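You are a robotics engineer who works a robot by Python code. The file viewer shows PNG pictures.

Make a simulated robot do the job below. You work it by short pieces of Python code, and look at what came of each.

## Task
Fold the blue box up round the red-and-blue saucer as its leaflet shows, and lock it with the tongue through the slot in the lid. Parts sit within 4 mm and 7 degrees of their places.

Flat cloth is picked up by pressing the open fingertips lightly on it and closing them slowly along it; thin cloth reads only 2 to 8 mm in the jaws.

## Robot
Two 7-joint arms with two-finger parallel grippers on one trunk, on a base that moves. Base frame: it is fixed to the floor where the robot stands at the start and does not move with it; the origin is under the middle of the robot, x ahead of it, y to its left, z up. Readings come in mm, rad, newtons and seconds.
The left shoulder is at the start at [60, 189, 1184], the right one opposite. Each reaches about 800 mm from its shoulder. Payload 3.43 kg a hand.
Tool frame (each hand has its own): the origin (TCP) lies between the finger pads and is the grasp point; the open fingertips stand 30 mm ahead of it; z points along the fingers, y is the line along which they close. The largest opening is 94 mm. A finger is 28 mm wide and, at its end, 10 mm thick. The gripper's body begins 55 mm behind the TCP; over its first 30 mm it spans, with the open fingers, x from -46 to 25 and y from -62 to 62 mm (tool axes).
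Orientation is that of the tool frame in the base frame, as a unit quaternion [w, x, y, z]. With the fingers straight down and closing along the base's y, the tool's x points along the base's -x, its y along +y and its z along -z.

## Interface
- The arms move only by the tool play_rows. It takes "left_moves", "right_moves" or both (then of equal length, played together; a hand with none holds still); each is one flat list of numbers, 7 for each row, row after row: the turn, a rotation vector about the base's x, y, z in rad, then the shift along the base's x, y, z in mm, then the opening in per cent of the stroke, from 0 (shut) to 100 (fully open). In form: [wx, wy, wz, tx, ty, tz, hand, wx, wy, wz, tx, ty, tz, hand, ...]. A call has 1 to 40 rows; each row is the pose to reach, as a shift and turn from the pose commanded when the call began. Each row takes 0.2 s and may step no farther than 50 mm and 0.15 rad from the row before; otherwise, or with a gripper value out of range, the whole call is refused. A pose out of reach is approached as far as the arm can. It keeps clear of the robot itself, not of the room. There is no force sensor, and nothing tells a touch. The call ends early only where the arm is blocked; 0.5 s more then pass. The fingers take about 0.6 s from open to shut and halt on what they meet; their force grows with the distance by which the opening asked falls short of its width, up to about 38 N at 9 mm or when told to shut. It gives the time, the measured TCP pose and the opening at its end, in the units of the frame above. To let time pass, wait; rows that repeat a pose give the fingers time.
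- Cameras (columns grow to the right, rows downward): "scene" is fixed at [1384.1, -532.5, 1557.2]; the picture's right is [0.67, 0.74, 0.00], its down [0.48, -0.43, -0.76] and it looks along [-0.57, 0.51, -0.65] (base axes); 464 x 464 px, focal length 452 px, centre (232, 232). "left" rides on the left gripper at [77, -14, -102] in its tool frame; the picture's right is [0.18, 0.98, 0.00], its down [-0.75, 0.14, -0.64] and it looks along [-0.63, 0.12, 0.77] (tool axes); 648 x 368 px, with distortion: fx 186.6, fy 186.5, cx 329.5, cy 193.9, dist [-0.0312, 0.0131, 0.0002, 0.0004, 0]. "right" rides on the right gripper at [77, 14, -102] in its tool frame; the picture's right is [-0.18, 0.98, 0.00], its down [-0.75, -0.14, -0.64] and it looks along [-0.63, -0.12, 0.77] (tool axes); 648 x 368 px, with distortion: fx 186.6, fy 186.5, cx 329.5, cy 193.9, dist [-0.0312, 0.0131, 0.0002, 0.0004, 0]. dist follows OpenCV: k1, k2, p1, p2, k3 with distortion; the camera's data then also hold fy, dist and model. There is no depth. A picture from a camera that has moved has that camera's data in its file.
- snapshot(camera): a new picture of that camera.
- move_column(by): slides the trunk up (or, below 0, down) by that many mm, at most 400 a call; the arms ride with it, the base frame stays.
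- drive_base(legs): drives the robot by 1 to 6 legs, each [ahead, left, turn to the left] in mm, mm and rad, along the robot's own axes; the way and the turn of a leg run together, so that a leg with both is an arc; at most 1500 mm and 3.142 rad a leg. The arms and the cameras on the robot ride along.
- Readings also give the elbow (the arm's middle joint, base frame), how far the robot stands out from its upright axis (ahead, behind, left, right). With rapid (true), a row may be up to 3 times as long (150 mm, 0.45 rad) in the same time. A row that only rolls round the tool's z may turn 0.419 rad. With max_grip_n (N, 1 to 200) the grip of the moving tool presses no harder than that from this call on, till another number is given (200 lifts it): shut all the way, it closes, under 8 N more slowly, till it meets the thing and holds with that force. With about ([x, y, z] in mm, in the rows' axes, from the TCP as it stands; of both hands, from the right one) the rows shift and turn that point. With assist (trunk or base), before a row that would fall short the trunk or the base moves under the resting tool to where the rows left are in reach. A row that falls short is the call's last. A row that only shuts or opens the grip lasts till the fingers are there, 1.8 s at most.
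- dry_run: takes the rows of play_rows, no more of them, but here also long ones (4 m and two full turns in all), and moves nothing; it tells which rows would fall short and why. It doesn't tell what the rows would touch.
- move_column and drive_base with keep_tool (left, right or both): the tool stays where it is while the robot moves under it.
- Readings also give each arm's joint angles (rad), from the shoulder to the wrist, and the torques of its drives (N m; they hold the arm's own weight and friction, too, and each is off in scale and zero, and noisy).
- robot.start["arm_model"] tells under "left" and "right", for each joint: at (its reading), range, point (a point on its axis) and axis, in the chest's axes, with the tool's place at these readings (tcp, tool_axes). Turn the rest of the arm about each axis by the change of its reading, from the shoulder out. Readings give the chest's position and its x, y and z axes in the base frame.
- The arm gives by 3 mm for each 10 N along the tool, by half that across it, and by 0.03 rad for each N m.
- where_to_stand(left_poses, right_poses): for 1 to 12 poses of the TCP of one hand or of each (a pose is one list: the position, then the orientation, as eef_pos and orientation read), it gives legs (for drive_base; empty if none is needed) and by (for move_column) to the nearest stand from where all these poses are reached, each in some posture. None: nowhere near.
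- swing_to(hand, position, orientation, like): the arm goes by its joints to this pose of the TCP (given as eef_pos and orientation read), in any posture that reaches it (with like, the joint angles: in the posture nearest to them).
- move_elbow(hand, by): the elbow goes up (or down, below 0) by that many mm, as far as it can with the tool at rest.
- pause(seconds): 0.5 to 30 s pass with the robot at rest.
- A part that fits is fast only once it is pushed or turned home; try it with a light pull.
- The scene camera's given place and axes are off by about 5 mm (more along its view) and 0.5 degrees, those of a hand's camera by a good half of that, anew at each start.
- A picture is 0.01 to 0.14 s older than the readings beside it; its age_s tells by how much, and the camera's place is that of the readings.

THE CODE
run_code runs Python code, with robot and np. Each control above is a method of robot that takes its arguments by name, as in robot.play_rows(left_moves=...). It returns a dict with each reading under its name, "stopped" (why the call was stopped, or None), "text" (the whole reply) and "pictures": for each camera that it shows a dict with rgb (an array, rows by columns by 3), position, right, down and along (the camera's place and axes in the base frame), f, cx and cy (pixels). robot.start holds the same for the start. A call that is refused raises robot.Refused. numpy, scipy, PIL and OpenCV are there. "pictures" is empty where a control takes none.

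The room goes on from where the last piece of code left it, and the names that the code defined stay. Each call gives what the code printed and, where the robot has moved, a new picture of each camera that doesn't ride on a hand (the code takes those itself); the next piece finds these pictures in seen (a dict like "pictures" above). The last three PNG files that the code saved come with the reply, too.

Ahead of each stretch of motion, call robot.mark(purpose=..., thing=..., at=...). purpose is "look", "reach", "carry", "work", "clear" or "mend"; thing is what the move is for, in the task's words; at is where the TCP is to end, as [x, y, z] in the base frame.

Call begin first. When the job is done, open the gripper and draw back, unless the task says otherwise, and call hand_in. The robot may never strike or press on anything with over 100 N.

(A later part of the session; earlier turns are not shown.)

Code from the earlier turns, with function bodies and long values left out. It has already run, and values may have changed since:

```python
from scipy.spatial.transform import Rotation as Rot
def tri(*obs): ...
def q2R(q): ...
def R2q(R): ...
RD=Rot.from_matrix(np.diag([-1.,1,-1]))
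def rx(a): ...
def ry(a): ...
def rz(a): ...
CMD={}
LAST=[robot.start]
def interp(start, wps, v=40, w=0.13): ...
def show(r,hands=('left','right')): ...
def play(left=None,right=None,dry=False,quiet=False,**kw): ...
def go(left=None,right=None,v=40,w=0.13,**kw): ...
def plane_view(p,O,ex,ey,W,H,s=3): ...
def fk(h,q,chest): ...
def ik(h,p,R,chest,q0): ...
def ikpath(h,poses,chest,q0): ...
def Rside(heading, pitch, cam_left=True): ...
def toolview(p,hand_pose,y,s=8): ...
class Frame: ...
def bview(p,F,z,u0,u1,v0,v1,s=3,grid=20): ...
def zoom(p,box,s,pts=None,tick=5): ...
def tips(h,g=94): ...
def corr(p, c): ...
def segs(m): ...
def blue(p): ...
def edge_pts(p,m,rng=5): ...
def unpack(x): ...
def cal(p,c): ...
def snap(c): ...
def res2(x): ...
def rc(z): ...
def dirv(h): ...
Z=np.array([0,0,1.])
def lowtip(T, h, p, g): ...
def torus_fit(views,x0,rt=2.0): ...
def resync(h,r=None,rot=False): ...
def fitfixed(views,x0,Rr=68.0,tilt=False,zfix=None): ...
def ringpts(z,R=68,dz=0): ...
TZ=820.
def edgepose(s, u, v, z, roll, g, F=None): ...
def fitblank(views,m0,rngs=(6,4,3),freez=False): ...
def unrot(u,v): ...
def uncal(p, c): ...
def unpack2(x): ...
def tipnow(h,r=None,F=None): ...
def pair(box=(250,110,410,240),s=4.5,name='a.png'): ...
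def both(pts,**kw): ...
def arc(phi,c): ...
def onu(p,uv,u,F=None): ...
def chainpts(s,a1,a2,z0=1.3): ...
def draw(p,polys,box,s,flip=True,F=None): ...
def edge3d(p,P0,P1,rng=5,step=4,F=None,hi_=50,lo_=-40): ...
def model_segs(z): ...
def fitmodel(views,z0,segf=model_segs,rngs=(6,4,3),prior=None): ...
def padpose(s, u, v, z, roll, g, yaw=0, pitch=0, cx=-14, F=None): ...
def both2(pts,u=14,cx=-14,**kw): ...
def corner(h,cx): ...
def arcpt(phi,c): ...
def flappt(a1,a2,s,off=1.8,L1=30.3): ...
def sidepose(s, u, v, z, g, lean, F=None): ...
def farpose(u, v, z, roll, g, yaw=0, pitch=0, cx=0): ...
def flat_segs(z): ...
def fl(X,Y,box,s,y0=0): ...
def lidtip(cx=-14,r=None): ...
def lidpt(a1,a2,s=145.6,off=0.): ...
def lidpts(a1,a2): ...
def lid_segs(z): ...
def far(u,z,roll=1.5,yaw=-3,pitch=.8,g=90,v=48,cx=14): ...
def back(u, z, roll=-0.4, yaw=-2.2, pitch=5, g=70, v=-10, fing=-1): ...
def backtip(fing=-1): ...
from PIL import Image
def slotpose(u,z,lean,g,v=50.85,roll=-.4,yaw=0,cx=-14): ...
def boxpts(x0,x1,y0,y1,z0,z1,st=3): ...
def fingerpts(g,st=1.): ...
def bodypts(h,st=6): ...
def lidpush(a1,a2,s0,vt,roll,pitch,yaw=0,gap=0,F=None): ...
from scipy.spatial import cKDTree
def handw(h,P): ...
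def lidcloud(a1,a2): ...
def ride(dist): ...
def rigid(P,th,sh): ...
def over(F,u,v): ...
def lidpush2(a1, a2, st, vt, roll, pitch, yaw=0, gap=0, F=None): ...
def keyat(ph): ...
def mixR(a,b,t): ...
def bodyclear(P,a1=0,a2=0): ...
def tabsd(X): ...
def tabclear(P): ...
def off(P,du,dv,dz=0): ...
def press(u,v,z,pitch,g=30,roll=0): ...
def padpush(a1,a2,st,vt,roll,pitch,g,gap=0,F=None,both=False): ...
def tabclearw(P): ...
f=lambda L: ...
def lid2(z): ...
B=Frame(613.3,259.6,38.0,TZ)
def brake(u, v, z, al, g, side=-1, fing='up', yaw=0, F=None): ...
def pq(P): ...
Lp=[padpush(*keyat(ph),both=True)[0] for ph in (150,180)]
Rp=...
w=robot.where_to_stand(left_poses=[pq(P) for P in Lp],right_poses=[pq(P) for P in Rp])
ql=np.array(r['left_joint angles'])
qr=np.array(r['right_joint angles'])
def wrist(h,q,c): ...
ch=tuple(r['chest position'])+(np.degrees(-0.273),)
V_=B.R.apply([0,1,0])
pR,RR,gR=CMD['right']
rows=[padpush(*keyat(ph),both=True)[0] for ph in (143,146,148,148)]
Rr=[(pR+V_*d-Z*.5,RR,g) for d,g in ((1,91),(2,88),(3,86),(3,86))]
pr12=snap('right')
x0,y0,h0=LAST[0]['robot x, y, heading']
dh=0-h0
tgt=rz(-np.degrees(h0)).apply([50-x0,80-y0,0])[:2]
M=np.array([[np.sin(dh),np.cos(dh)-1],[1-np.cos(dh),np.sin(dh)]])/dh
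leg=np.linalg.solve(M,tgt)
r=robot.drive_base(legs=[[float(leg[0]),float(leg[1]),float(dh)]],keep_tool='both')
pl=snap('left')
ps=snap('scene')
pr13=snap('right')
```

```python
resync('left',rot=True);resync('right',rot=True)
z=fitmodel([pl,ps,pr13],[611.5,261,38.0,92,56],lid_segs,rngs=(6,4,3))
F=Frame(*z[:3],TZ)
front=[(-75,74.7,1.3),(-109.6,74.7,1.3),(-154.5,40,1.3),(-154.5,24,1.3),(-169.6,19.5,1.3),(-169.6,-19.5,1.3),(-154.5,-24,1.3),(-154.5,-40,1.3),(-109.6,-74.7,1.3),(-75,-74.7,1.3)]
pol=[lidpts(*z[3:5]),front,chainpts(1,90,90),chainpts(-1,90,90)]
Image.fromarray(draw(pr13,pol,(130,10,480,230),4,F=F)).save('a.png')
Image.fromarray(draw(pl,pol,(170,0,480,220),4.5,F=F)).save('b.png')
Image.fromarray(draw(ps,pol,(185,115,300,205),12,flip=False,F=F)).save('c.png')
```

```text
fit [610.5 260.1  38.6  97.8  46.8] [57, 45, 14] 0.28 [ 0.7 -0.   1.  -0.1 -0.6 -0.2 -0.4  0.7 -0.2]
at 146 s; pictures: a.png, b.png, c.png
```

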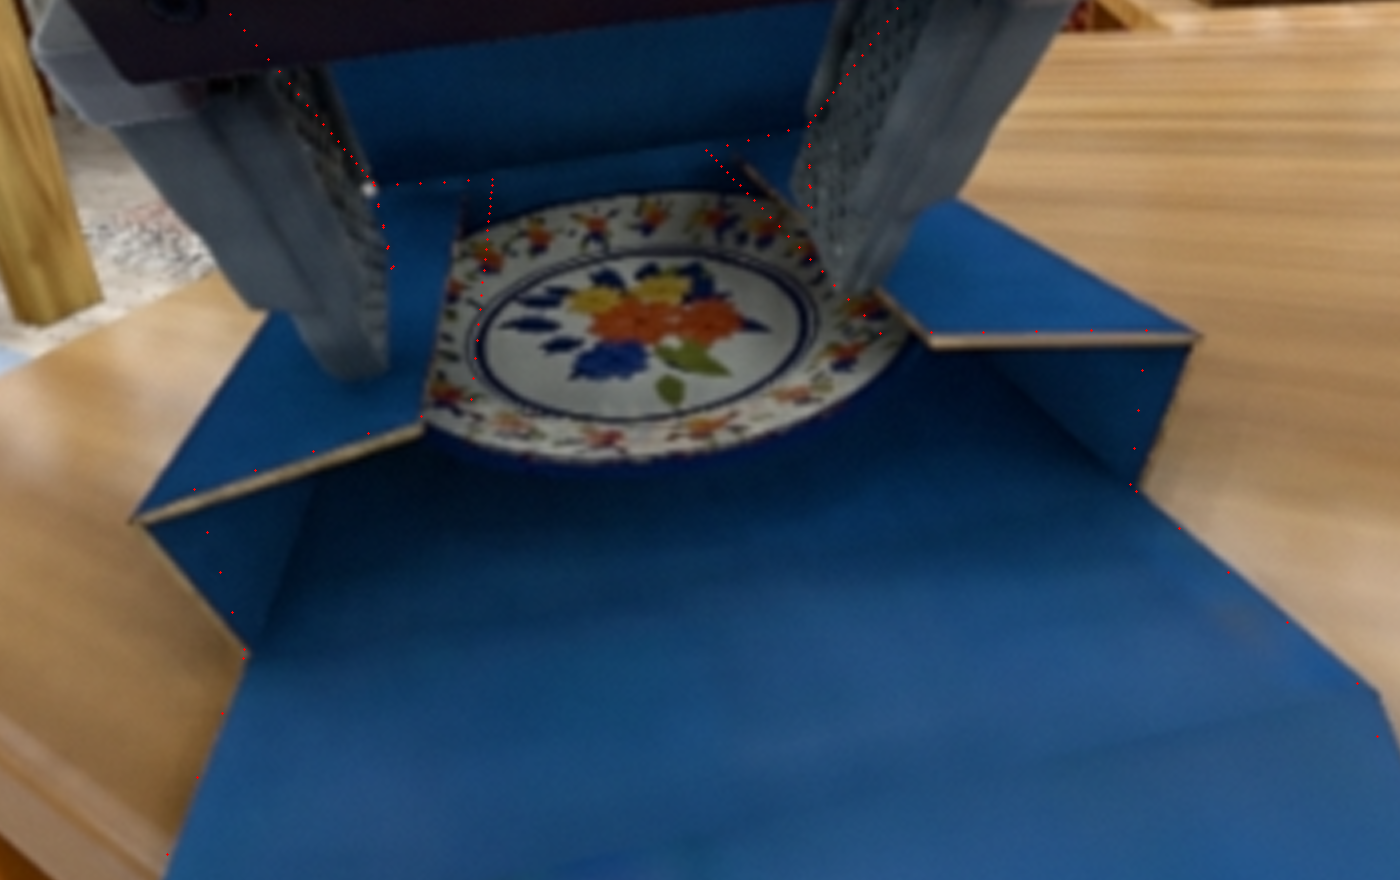

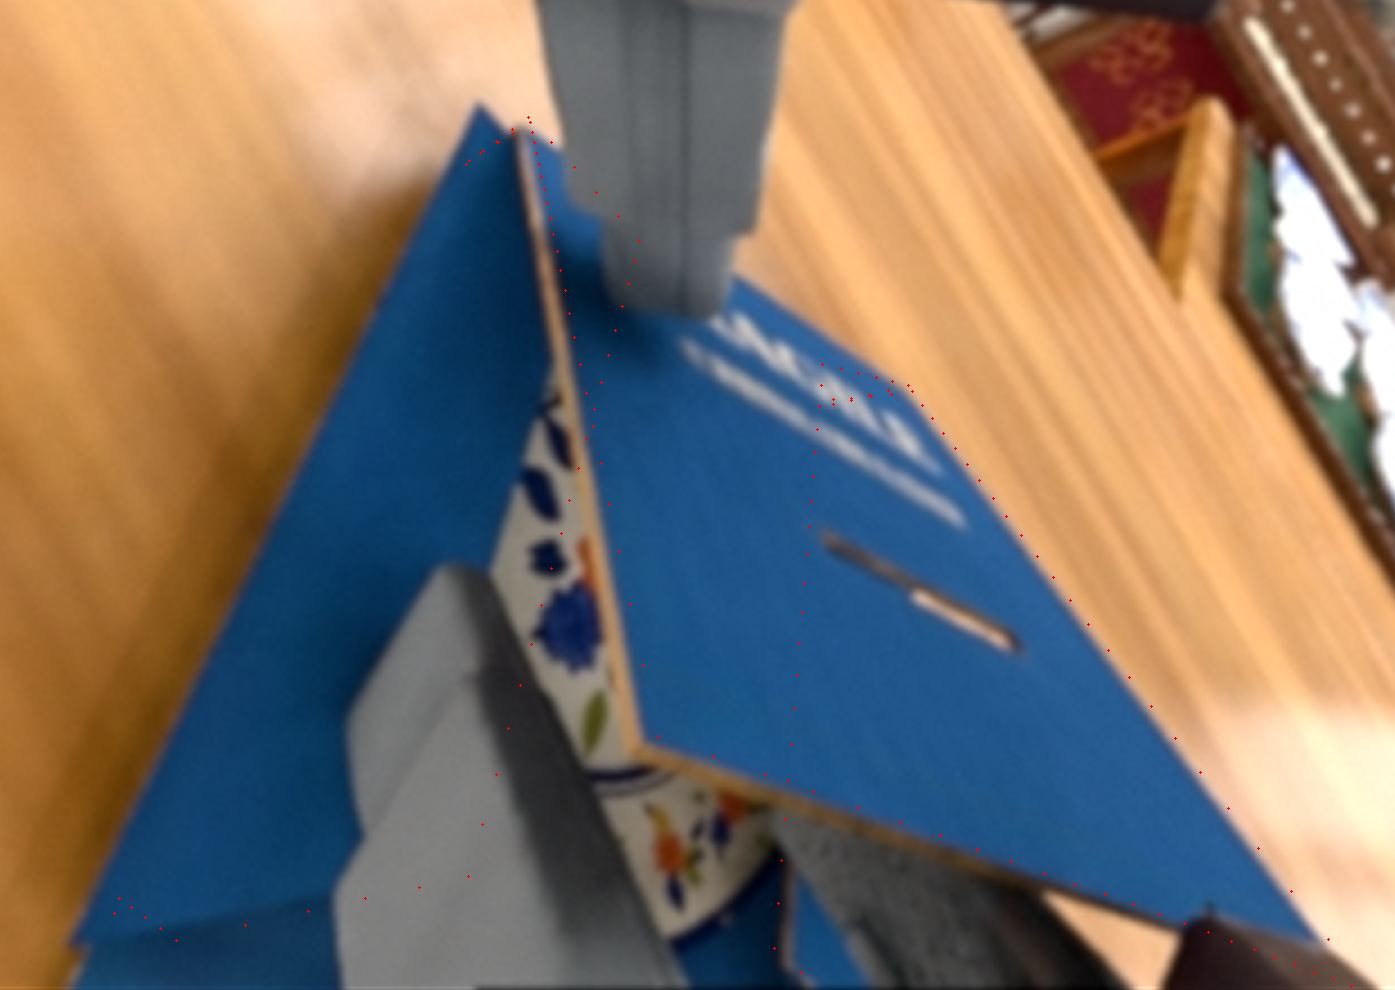

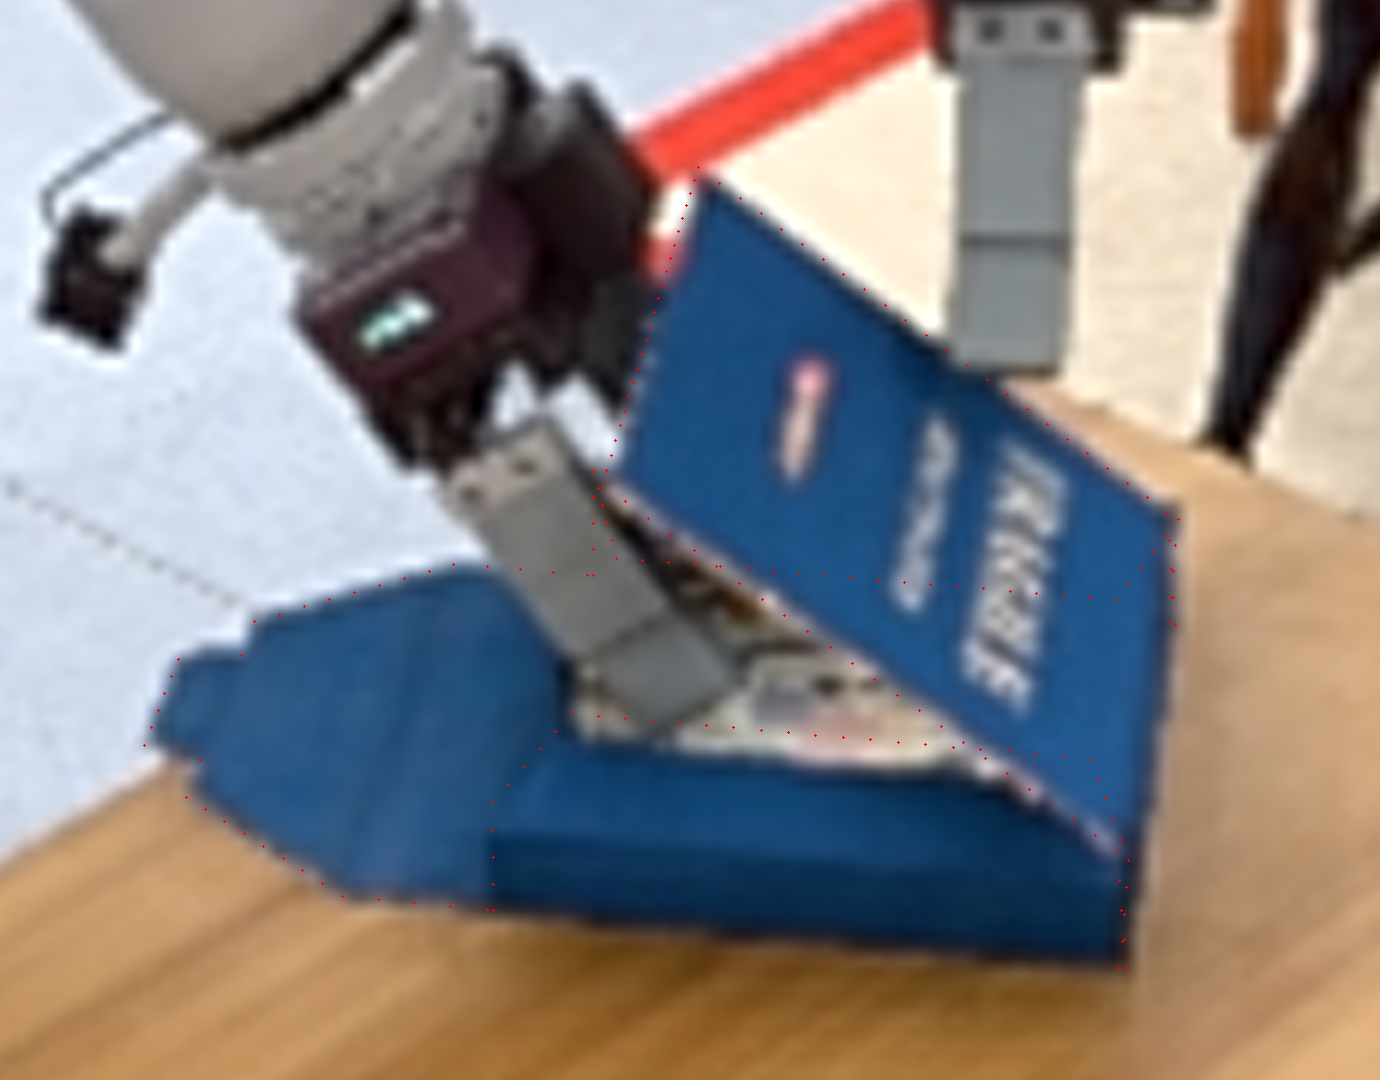

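```python
B=Frame(610.5,260.1,38.6,TZ);V_=B.R.apply([0,1,0]);U_=B.R.apply([1,0,0])
pL,RL,_=CMD['left'];pR,RR,gR=CMD['right']
cL=B.l(pL+RL.apply([14,10,29.5]));print('left contact',cL.round(1),'model',np.round(lidpt(97.8,46.8,72,1.3),1))
for s in (1,-1): print('right tip',B.l(pR+RR.apply([14,s*43,29.5])).round(1))
RLf=B.R*rx(-42)*ry(-2)*RD
def lefthold(u,v,z,R=None):
    R=R or RLf;return (B.w(u,v,z)-R.apply([14,10,29.5]),R,0)
s0=np.hypot(cL[0]-lidpt(97.8,0,0)[0],cL[2]-lidpt(97.8,0,0)[1]);print('s',s0)
def lh(a1,ph,dz=0,v=60,ds=0):
    u,z=lidpt(a1,ph-a1,s0-ds,1.3);return lefthold(u,v,z+dz)
Lr=[lh(95,146,0,cL[1]-1,1),lh(92,147,0,cL[1]-2,2)]+[lh(90,147,0,cL[1]-3,3)]*2+[lh(90,148,0,cL[1]-3,3),lh(90,152,0,cL[1]-3,3),lh(89,158,-.5,cL[1]-3,3),lh(89,165,-1,cL[1]-3,3),lh(89,171,-1.5,cL[1]-3,3),lh(89,176,-2,cL[1]-3,3),lh(89,180,-2.3,cL[1]-3,3)]
Rr=[(pR,RR,86),(pR,RR,76),(pR,RR,68),(pR+Z*4-U_*3,RR,68),(pR+Z*8-U_*24,RR,66),(pR+Z*10-U_*54,RR,60)]
pre=brake(-178,20,17,58,12)
Rr+=interp(Rr[-1],[(pre[0]+Z*26+U_*16,mixR(RR,pre[1],.75),20,30,.145),pre+(14,.145)])
print(len(Lr),len(Rr))
BR=bodypts('right')
for i,P in enumerate(Rr):
    Lp_=Lr[min(i,len(Lr)-1)];X=handw('right',P);Xl=B.l(X)
    ph=[146,147,147,147,148,152,158,165,171,176,180][min(i,10)]
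    print(i,'lid',cKDTree(lidcloud(90,ph-90)).query(X)[0].min().round(),'left',cKDTree(handw('left',Lp_)).query(X)[0].min().round(),'low',Xl[:,2].min().round(),end=' | ')
d=play(Lr,Rr+[brake(-152,20,1.3,60,11),brake(-152,20,1.3,30,9),brake(-152,20,1.3,5,7)],dry=True)
```

```text
left contact [15.3 61.  73.3] model [12.7 76.3]
right tip [-45.9  52.3  30.2]
right tip [-42.6 -33.7  30. ]
s 68.11533838705007
11 18
0 lid 13.0 left 38.0 low 30.0 | 1 lid 14.0 left 37.0 low 30.0 | 2 lid 14.0 left 37.0 low 30.0 | 3 lid 16.0 left 37.0 low 34.0 | 4 lid 29.0 left 42.0 low 38.0 | 5 lid 43.0 left 57.0 low 40.0 | 6 lid 34.0 left 65.0 low 35.0 | 7 lid 24.0 left 74.0 low 30.0 | 8 lid 26.0 left 87.0 low 26.0 | 9 lid 37.0 left 97.0 low 23.0 | 10 lid 49.0 left 105.0 low 20.0 | 11 lid 57.0 left 112.0 low 18.0 | 12 lid 65.0 left 116.0 low 17.0 | 13 lid 74.0 left 119.0 low 17.0 | 14 lid 84.0 left 125.0 low 17.0 | 15 lid 89.0 left 131.0 low 10.0 | 16 lid 95.0 left 140.0 low 4.0 | 17 lid 102.0 left 152.0 low -2.0 | right hand would fall short: row 13, 14, 15, 16, 17, 18, 19, 20, 21 (row 13: joint 3, 5 at its end (1 is at the shoulder); short by 6.0 mm and 0.07 rad; another posture of the arm reaches the last pose; with assist the robot looks for a place from which the rows are in reach)
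at 146 s; pictures: scene
```

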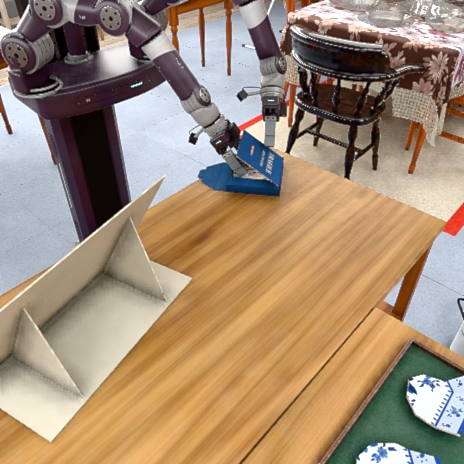

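```python
def rpath(yw,pt):
    R1=rz(yw*.5)*Rot.from_rotvec(-V_*np.radians(pt*.4))*RR;R2=rz(yw)*Rot.from_rotvec(-V_*np.radians(pt))*RR
    tip=pR+RR.apply([14,0,29.5])
    Rr=[(pR,RR,86),(pR,RR,76),(pR,RR,68),(pR+Z*4-U_*3,RR,68),(tip+Z*8-U_*24-R1.apply([14,0,29.5]),R1,66),(tip+Z*10-U_*54-R2.apply([14,0,29.5]),R2,60)]
    return Rr+interp(Rr[-1],[(pre[0]+Z*26+U_*16,mixR(R2,pre[1],.75),20,30,.145),pre+(14,.145)])
for yw,pt in ((0,10),(8,4),(-8,4),(8,10),(-8,10)):
    print(yw,pt,end=' ');d=play(Lr,rpath(yw,pt)+[brake(-152,20,1.3,60,11),brake(-152,20,1.3,30,9),brake(-152,20,1.3,5,7)],dry=True)
```

```text
0 10 every row is in reach
8 4 every row is in reach
-8 4 right hand would fall short: row 14, 15, 16, 17, 18, 19, 20, 21 (row 14: joint 3, 5 at its end (1 is at the shoulder); short by 5.0 mm and 0.07 rad; another posture of the arm reaches the last pose; with assist the robot looks for a place from which the rows are in reach)
8 10 every row is in reach
-8 10 right hand would fall short: row 13, 14, 15, 16, 17, 18, 19, 20, 21 (row 13: joint 3, 5 at its end (1 is at the shoulder); short by 10.0 mm and 0.14 rad; another posture of the arm reaches the last pose; with assist the robot looks for a place from which the rows are in reach)
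at 146 s; pictures: scene
```

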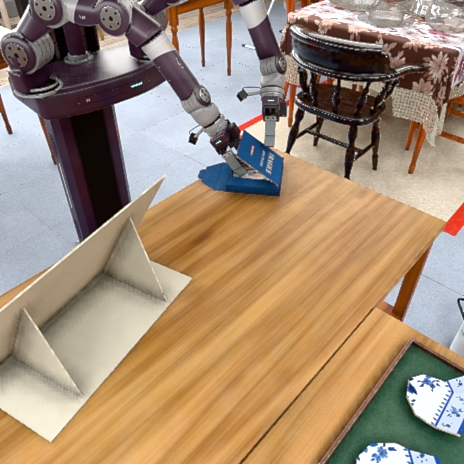

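```python
pre=brake(-178,20,7,60,12)
Rr=rpath(6,10)
d=play(Lr,Rr+[brake(-152,20,1.3,60,11),brake(-152,20,1.3,30,9),brake(-152,20,1.3,5,7)],dry=True)
if 'every row' in d['text']:
    robot.mark(purpose='work',thing='lid of the blue box',at=list(Lr[-1][0].round()))
    play(Lr,Rr)
    print(LAST[0]['left_joint torques'])
    pl=snap('left');ps=snap('scene');pr=snap('right')
    pol=[lidpts(90,90),front,chainpts(1,90,90),chainpts(-1,90,90)]
    Image.fromarray(draw(pr,pol,(130,0,520,250),3.6)).save('a.png')
    Image.fromarray(draw(pl,pol,(170,0,480,220),4.5)).save('b.png')
    Image.fromarray(draw(ps,pol,(175,125,300,210),11,flip=False)).save('c.png')
```

```text
every row is in reach
left pos [583.7 330.9 883.2] err [-1.   1.   1.4] rot err [ 0.  -0.2  0.2] w 0.0 q [ 0.4   0.93  0.29  1.56 -1.68 -0.7   2.09]
right pos [436.5 147.1 836.4] err [-0.1  0.2 -0.2] rot err [0.1 0.2 0.2] w 12.2 q [-0.65  0.34  1.68  1.04 -0.02 -0.97 -1.57]
t 150.1 stopped None
[0.94, -18.03, -5.53, -2.67, 0.1, 0.04, 0.06]
at 150 s; pictures: scene, a.png, b.png, c.png
```

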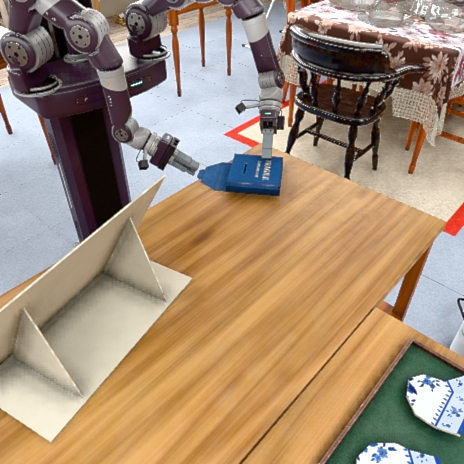

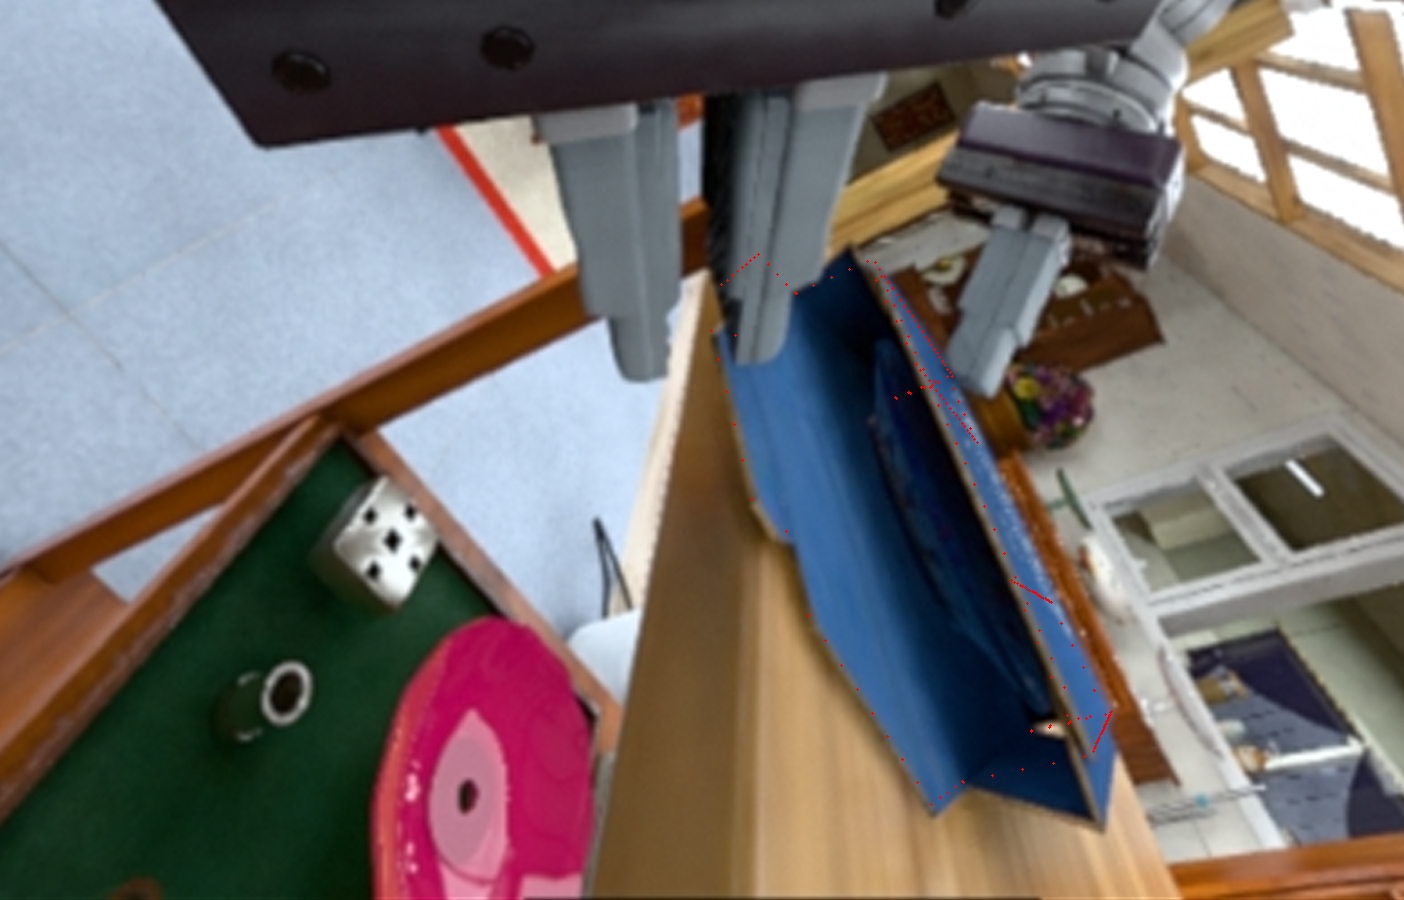

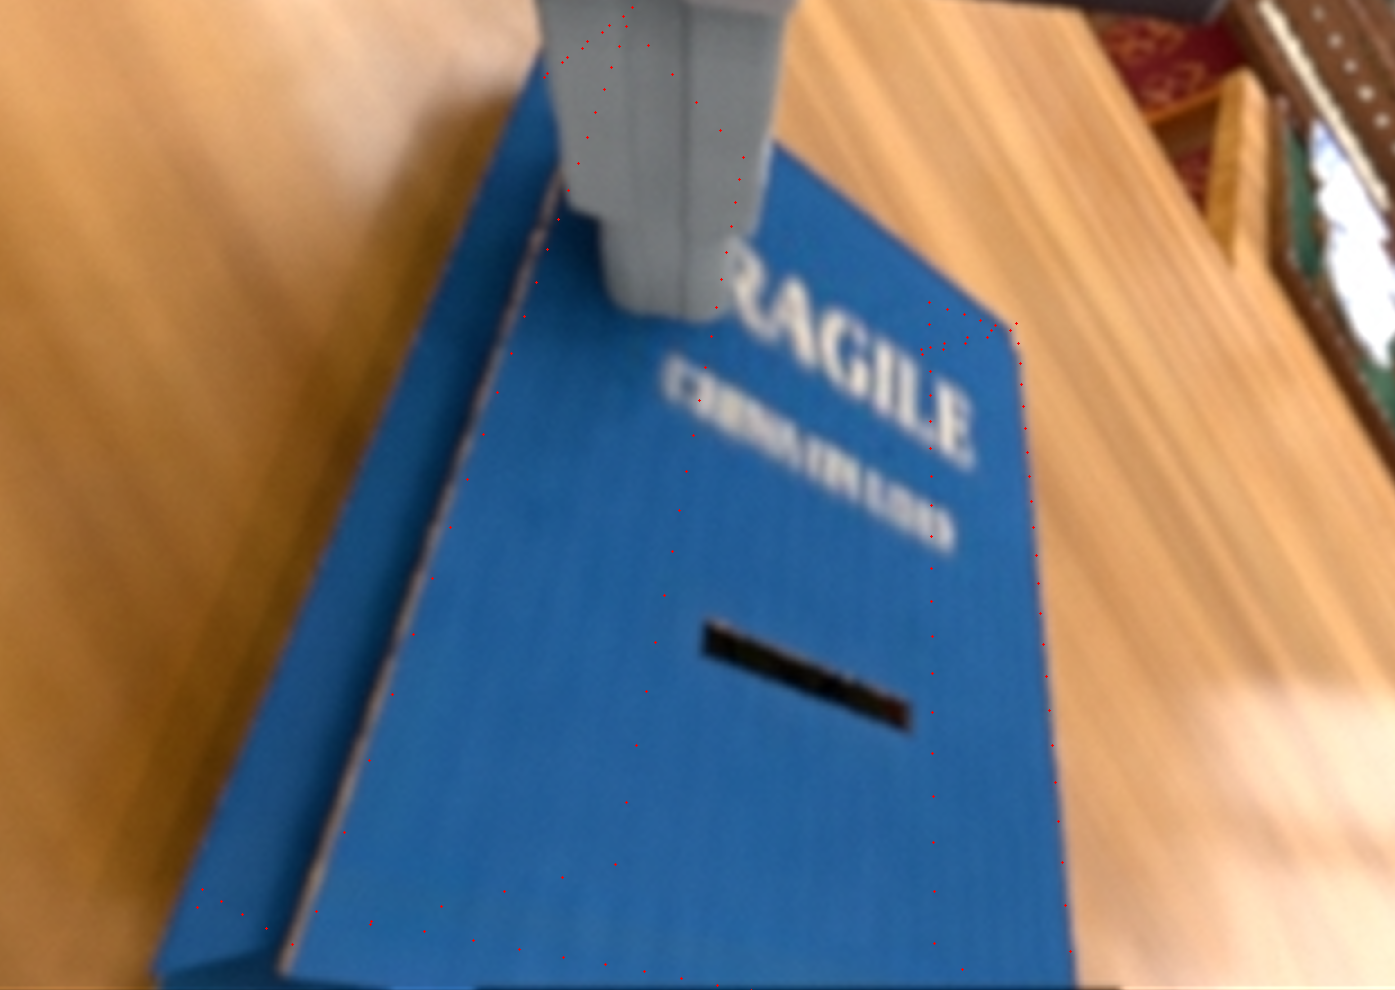

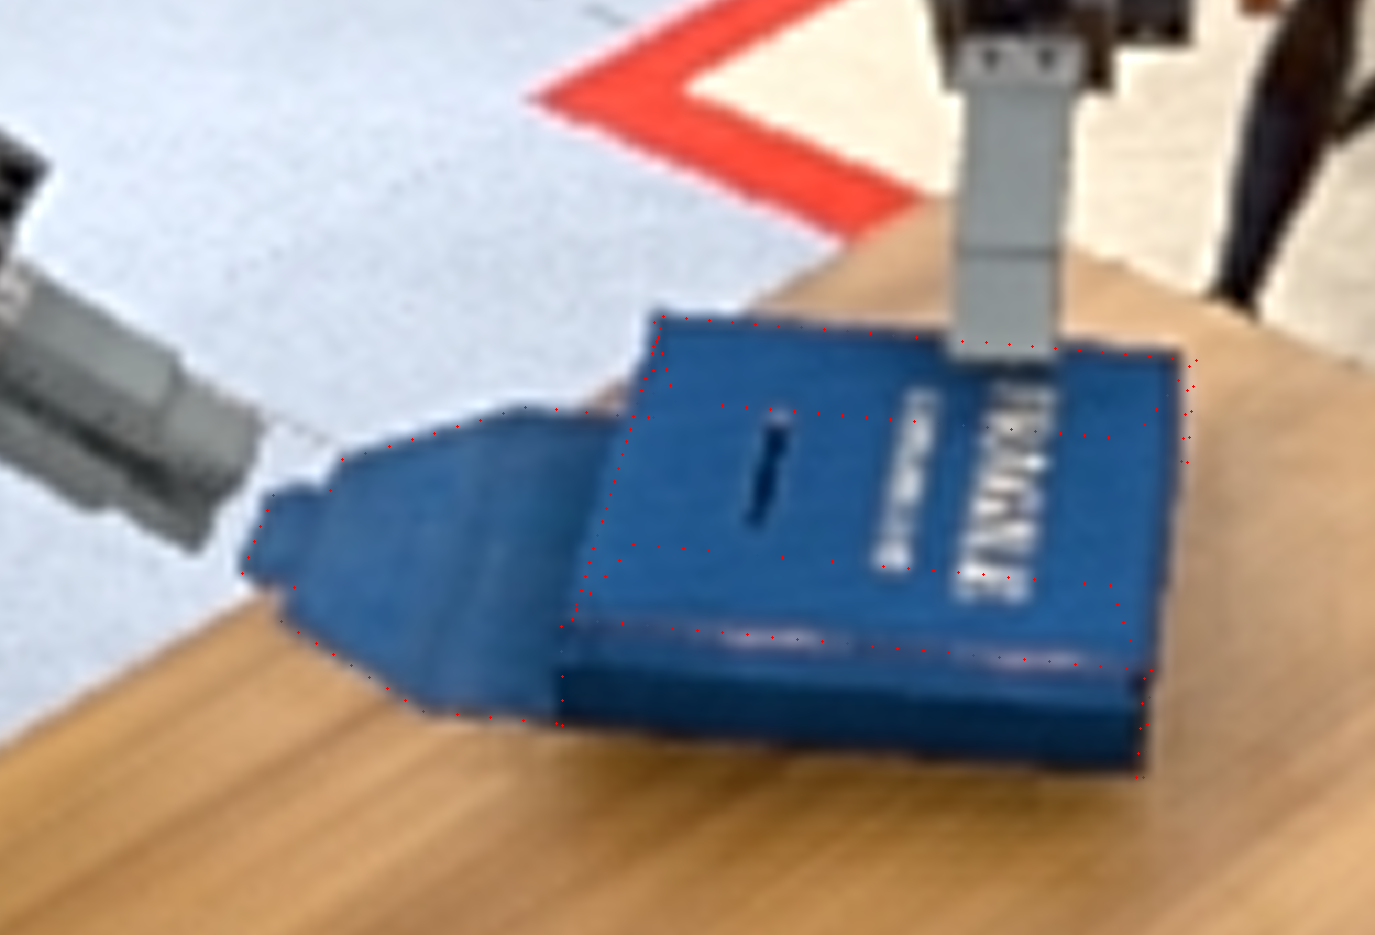

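```python
def front_segs(z):
    Q=[(-154.5,40,.6),(-154.5,26,.6)],[(-169.6,18,.6),(-169.6,-19.5,.6)],[(-169.6,-19.5,.6),(-154.5,-24,.6)],[(-154.5,-26,.6),(-154.5,-40,.6)],[(-154.5,-40,.6),(-109.6,-74.7,.6)],[(-109.6,-74.7,.6),(-78,-74.7,.6)],[(-154.5,40,.6),(-109.6,74.7,.6)]
    return np.array(Q,float)
z=fitmodel([pr,ps],[610.5,260.1,38.6],front_segs)
Image.fromarray(bview(pr,B,1.3,-185,-100,-85,40,s=9,grid=10)).save('a.png')
def brk(al,g,u=-152.2,z=1.7,v=20): return brake(u,v,z+10*max(0,-np.sin(np.radians(al))),al,g)
rows=[brake(-168,20,5.5,60,12),brake(-159,20,3.5,60,12),brk(60,12)]+[brk(al,g) for al,g in ((55,12),(48,12),(40,12),(32,8.5),(24,8.5),(16,8.5),(8,5),(0,5),(-8,5),(-15,5))]
LT=cKDTree(handw('left',CMD['left']))
print([round(LT.query(handw('right',P))[0].min()) for P in rows])
d=play(None,rows,dry=True)
r=LAST[0];print(B.l(np.array(r['right_eef_pos'])+q2R(r['right_orientation']).apply([[0,-6,29.5],[0,6,29.5]])).round(1))
```

```text
fit [612.9 260.9  39. ] [33, 23] 0.29 [-0.6  0.  -0.7  0.6 -0.  -0.9]
[150, 143, 138, 129, 118, 106, 93, 79, 64, 48, 37, 35, 35]
every row is in reach
[[-178.    20.4    6.8]
 [-184.    20.4   -3.6]]
at 150 s; pictures: scene, a.png
```

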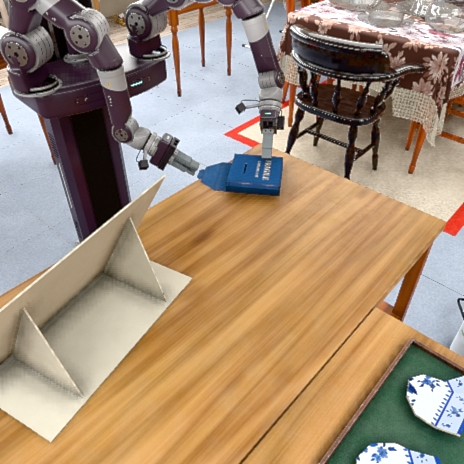

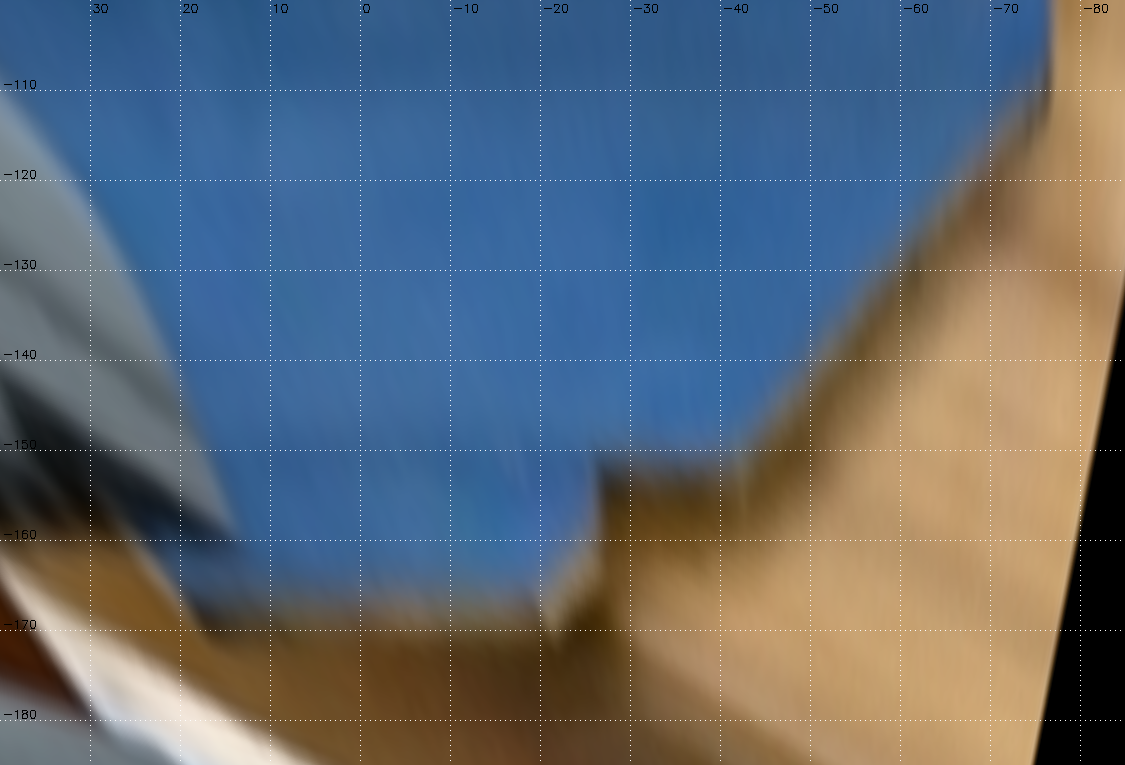

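```python
rows=[brake(-167,19,5.8,60,12),brake(-157,19,3.8,60,12),brk(60,12,u=-151,z=2.1,v=19)]
robot.mark(purpose='reach',thing='tongue of the blue box',at=list(rows[-1][0].round()))
tq0=np.array(LAST[0]['right_joint torques'])
play(None,rows)
print(tq0,LAST[0]['right_joint torques'])
pr=snap('right');ps=snap('scene')
r=LAST[0];Pm=np.array(r['right_eef_pos']);Rm=q2R(r['right_orientation']);f=lambda L:B.l(Pm+Rm.apply(L))
print(f([[14,-6,29.5],[14,6,29.5]]).round(1))
Image.fromarray(draw(pr,[front,[(-154.5,-24,1.3),(-154.5,24,1.3)],f([[14,-6,10],[14,-6,29.5],[14,-16,29.5]]),f([[14,6,10],[14,6,29.5],[14,16,29.5]])],(260,70,360,190),9)).save('a.png')
Image.fromarray(bview(pr,B,1.3,-185,-100,-85,40,s=9,grid=10)).save('b.png')
```

```text
right pos [458.4 162.6 831.3] err [ 0.1 -0.3 -0.4] rot err [0.  0.2 0.1] w 12.3 q [-0.65  0.5   1.51  1.05 -0.02 -0.96 -1.56]
t 151.1 stopped None
[ 0.41 -9.52 -6.85 -1.7   0.04 -0.85  0.1 ] [0.54, -10.83, -6.68, -1.63, 0.14, -0.94, 0.03]
[[-151.2    4.8    1.6]
 [-157.2    4.8   -8.7]]
at 151 s; pictures: scene, a.png, b.png
```

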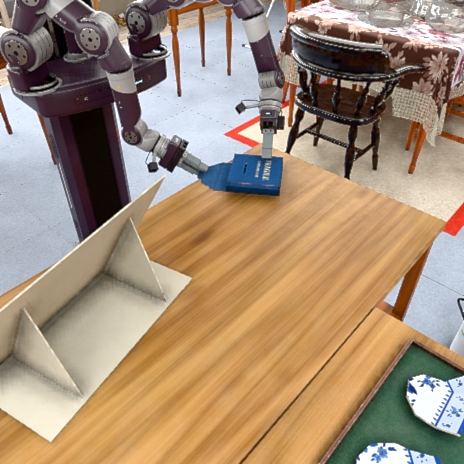

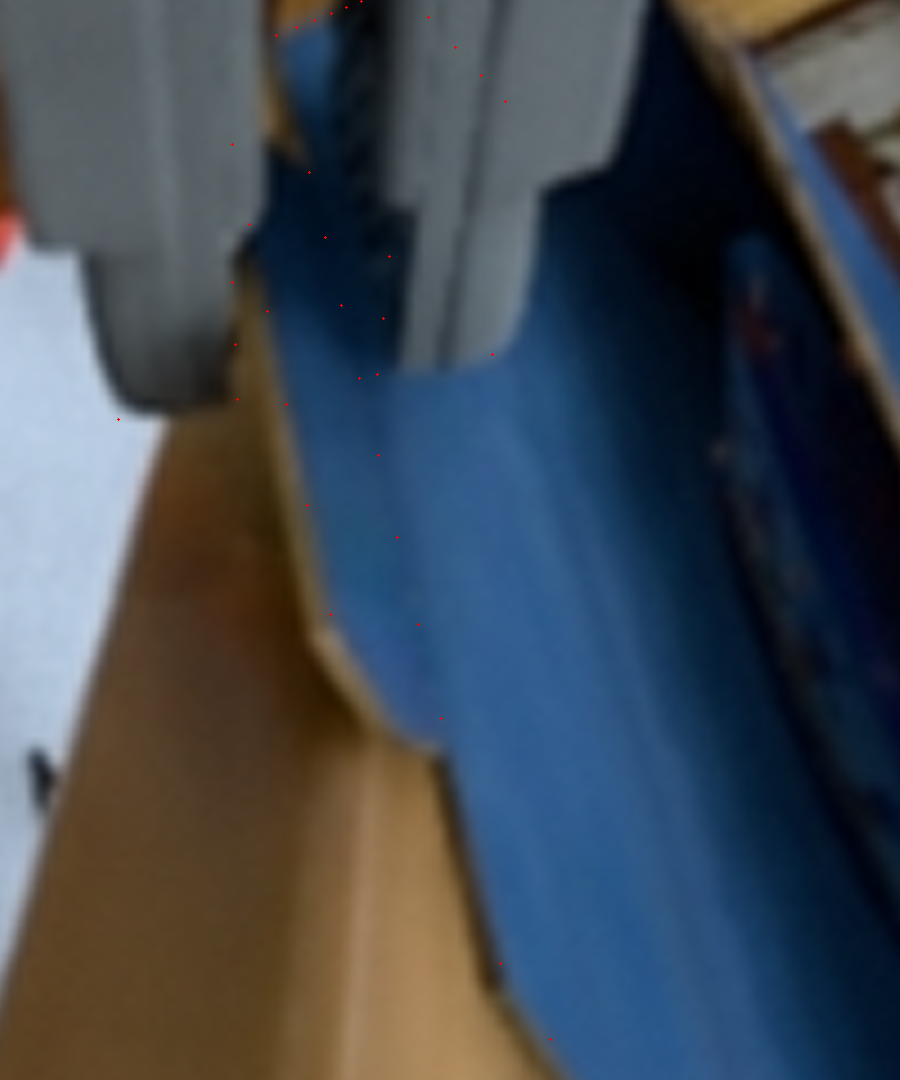

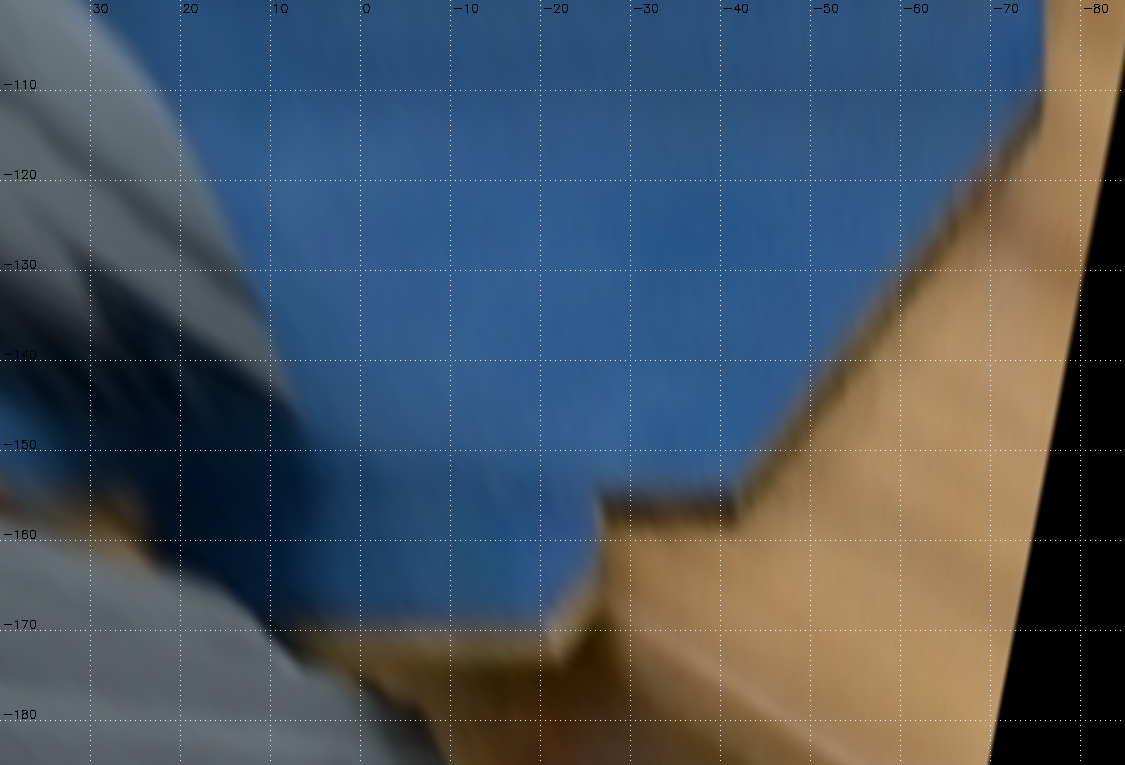

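```python
rows=[brk(al,g,u=-151.4,z=1.9,v=19) for al,g in ((56,12),(49,12),(41,12),(33,8.5),(25,8.5),(17,8.5),(9,5),(1,5),(-7,5),(-14,5))]
robot.mark(purpose='work',thing='tongue of the blue box',at=list(rows[-1][0].round()))
play(None,rows)
print(LAST[0]['right_joint torques'])
pr=snap('right');ps=snap('scene');pl=snap('left')
r=LAST[0];Pm=np.array(r['right_eef_pos']);Rm=q2R(r['right_orientation']);f=lambda L:B.l(Pm+Rm.apply(L))
print(f([[14,-2.5,29.5],[14,2.5,29.5]]).round(1))
Image.fromarray(draw(pr,[front,[(-154.5,-24,1.3),(-154.5,24,1.3)]],(250,60,380,180),9)).save('a.png')
Image.fromarray(pr['rgb'][::-1,::-1]).resize((1296,736),Image.LANCZOS).save('b.png')
Image.fromarray(zoom(ps,(165,100,300,210),10,None,0)).save('c.png')
```

```text
right pos [484.5 183.  853.5] err [ 0.5 -0.4 -0. ] rot err [ 1.1 -0.7  0.2] w 4.7 q [-0.65  1.13  0.22  1.03  0.    0.98 -1.59]
t 154.2 stopped None
[1.0, -16.2, -9.26, -3.27, 0.11, 0.53, 0.08]
[[-150.6    4.5    4.1]
 [-155.5    4.5    5.2]]
at 154 s; pictures: scene, a.png, b.png, c.png
```

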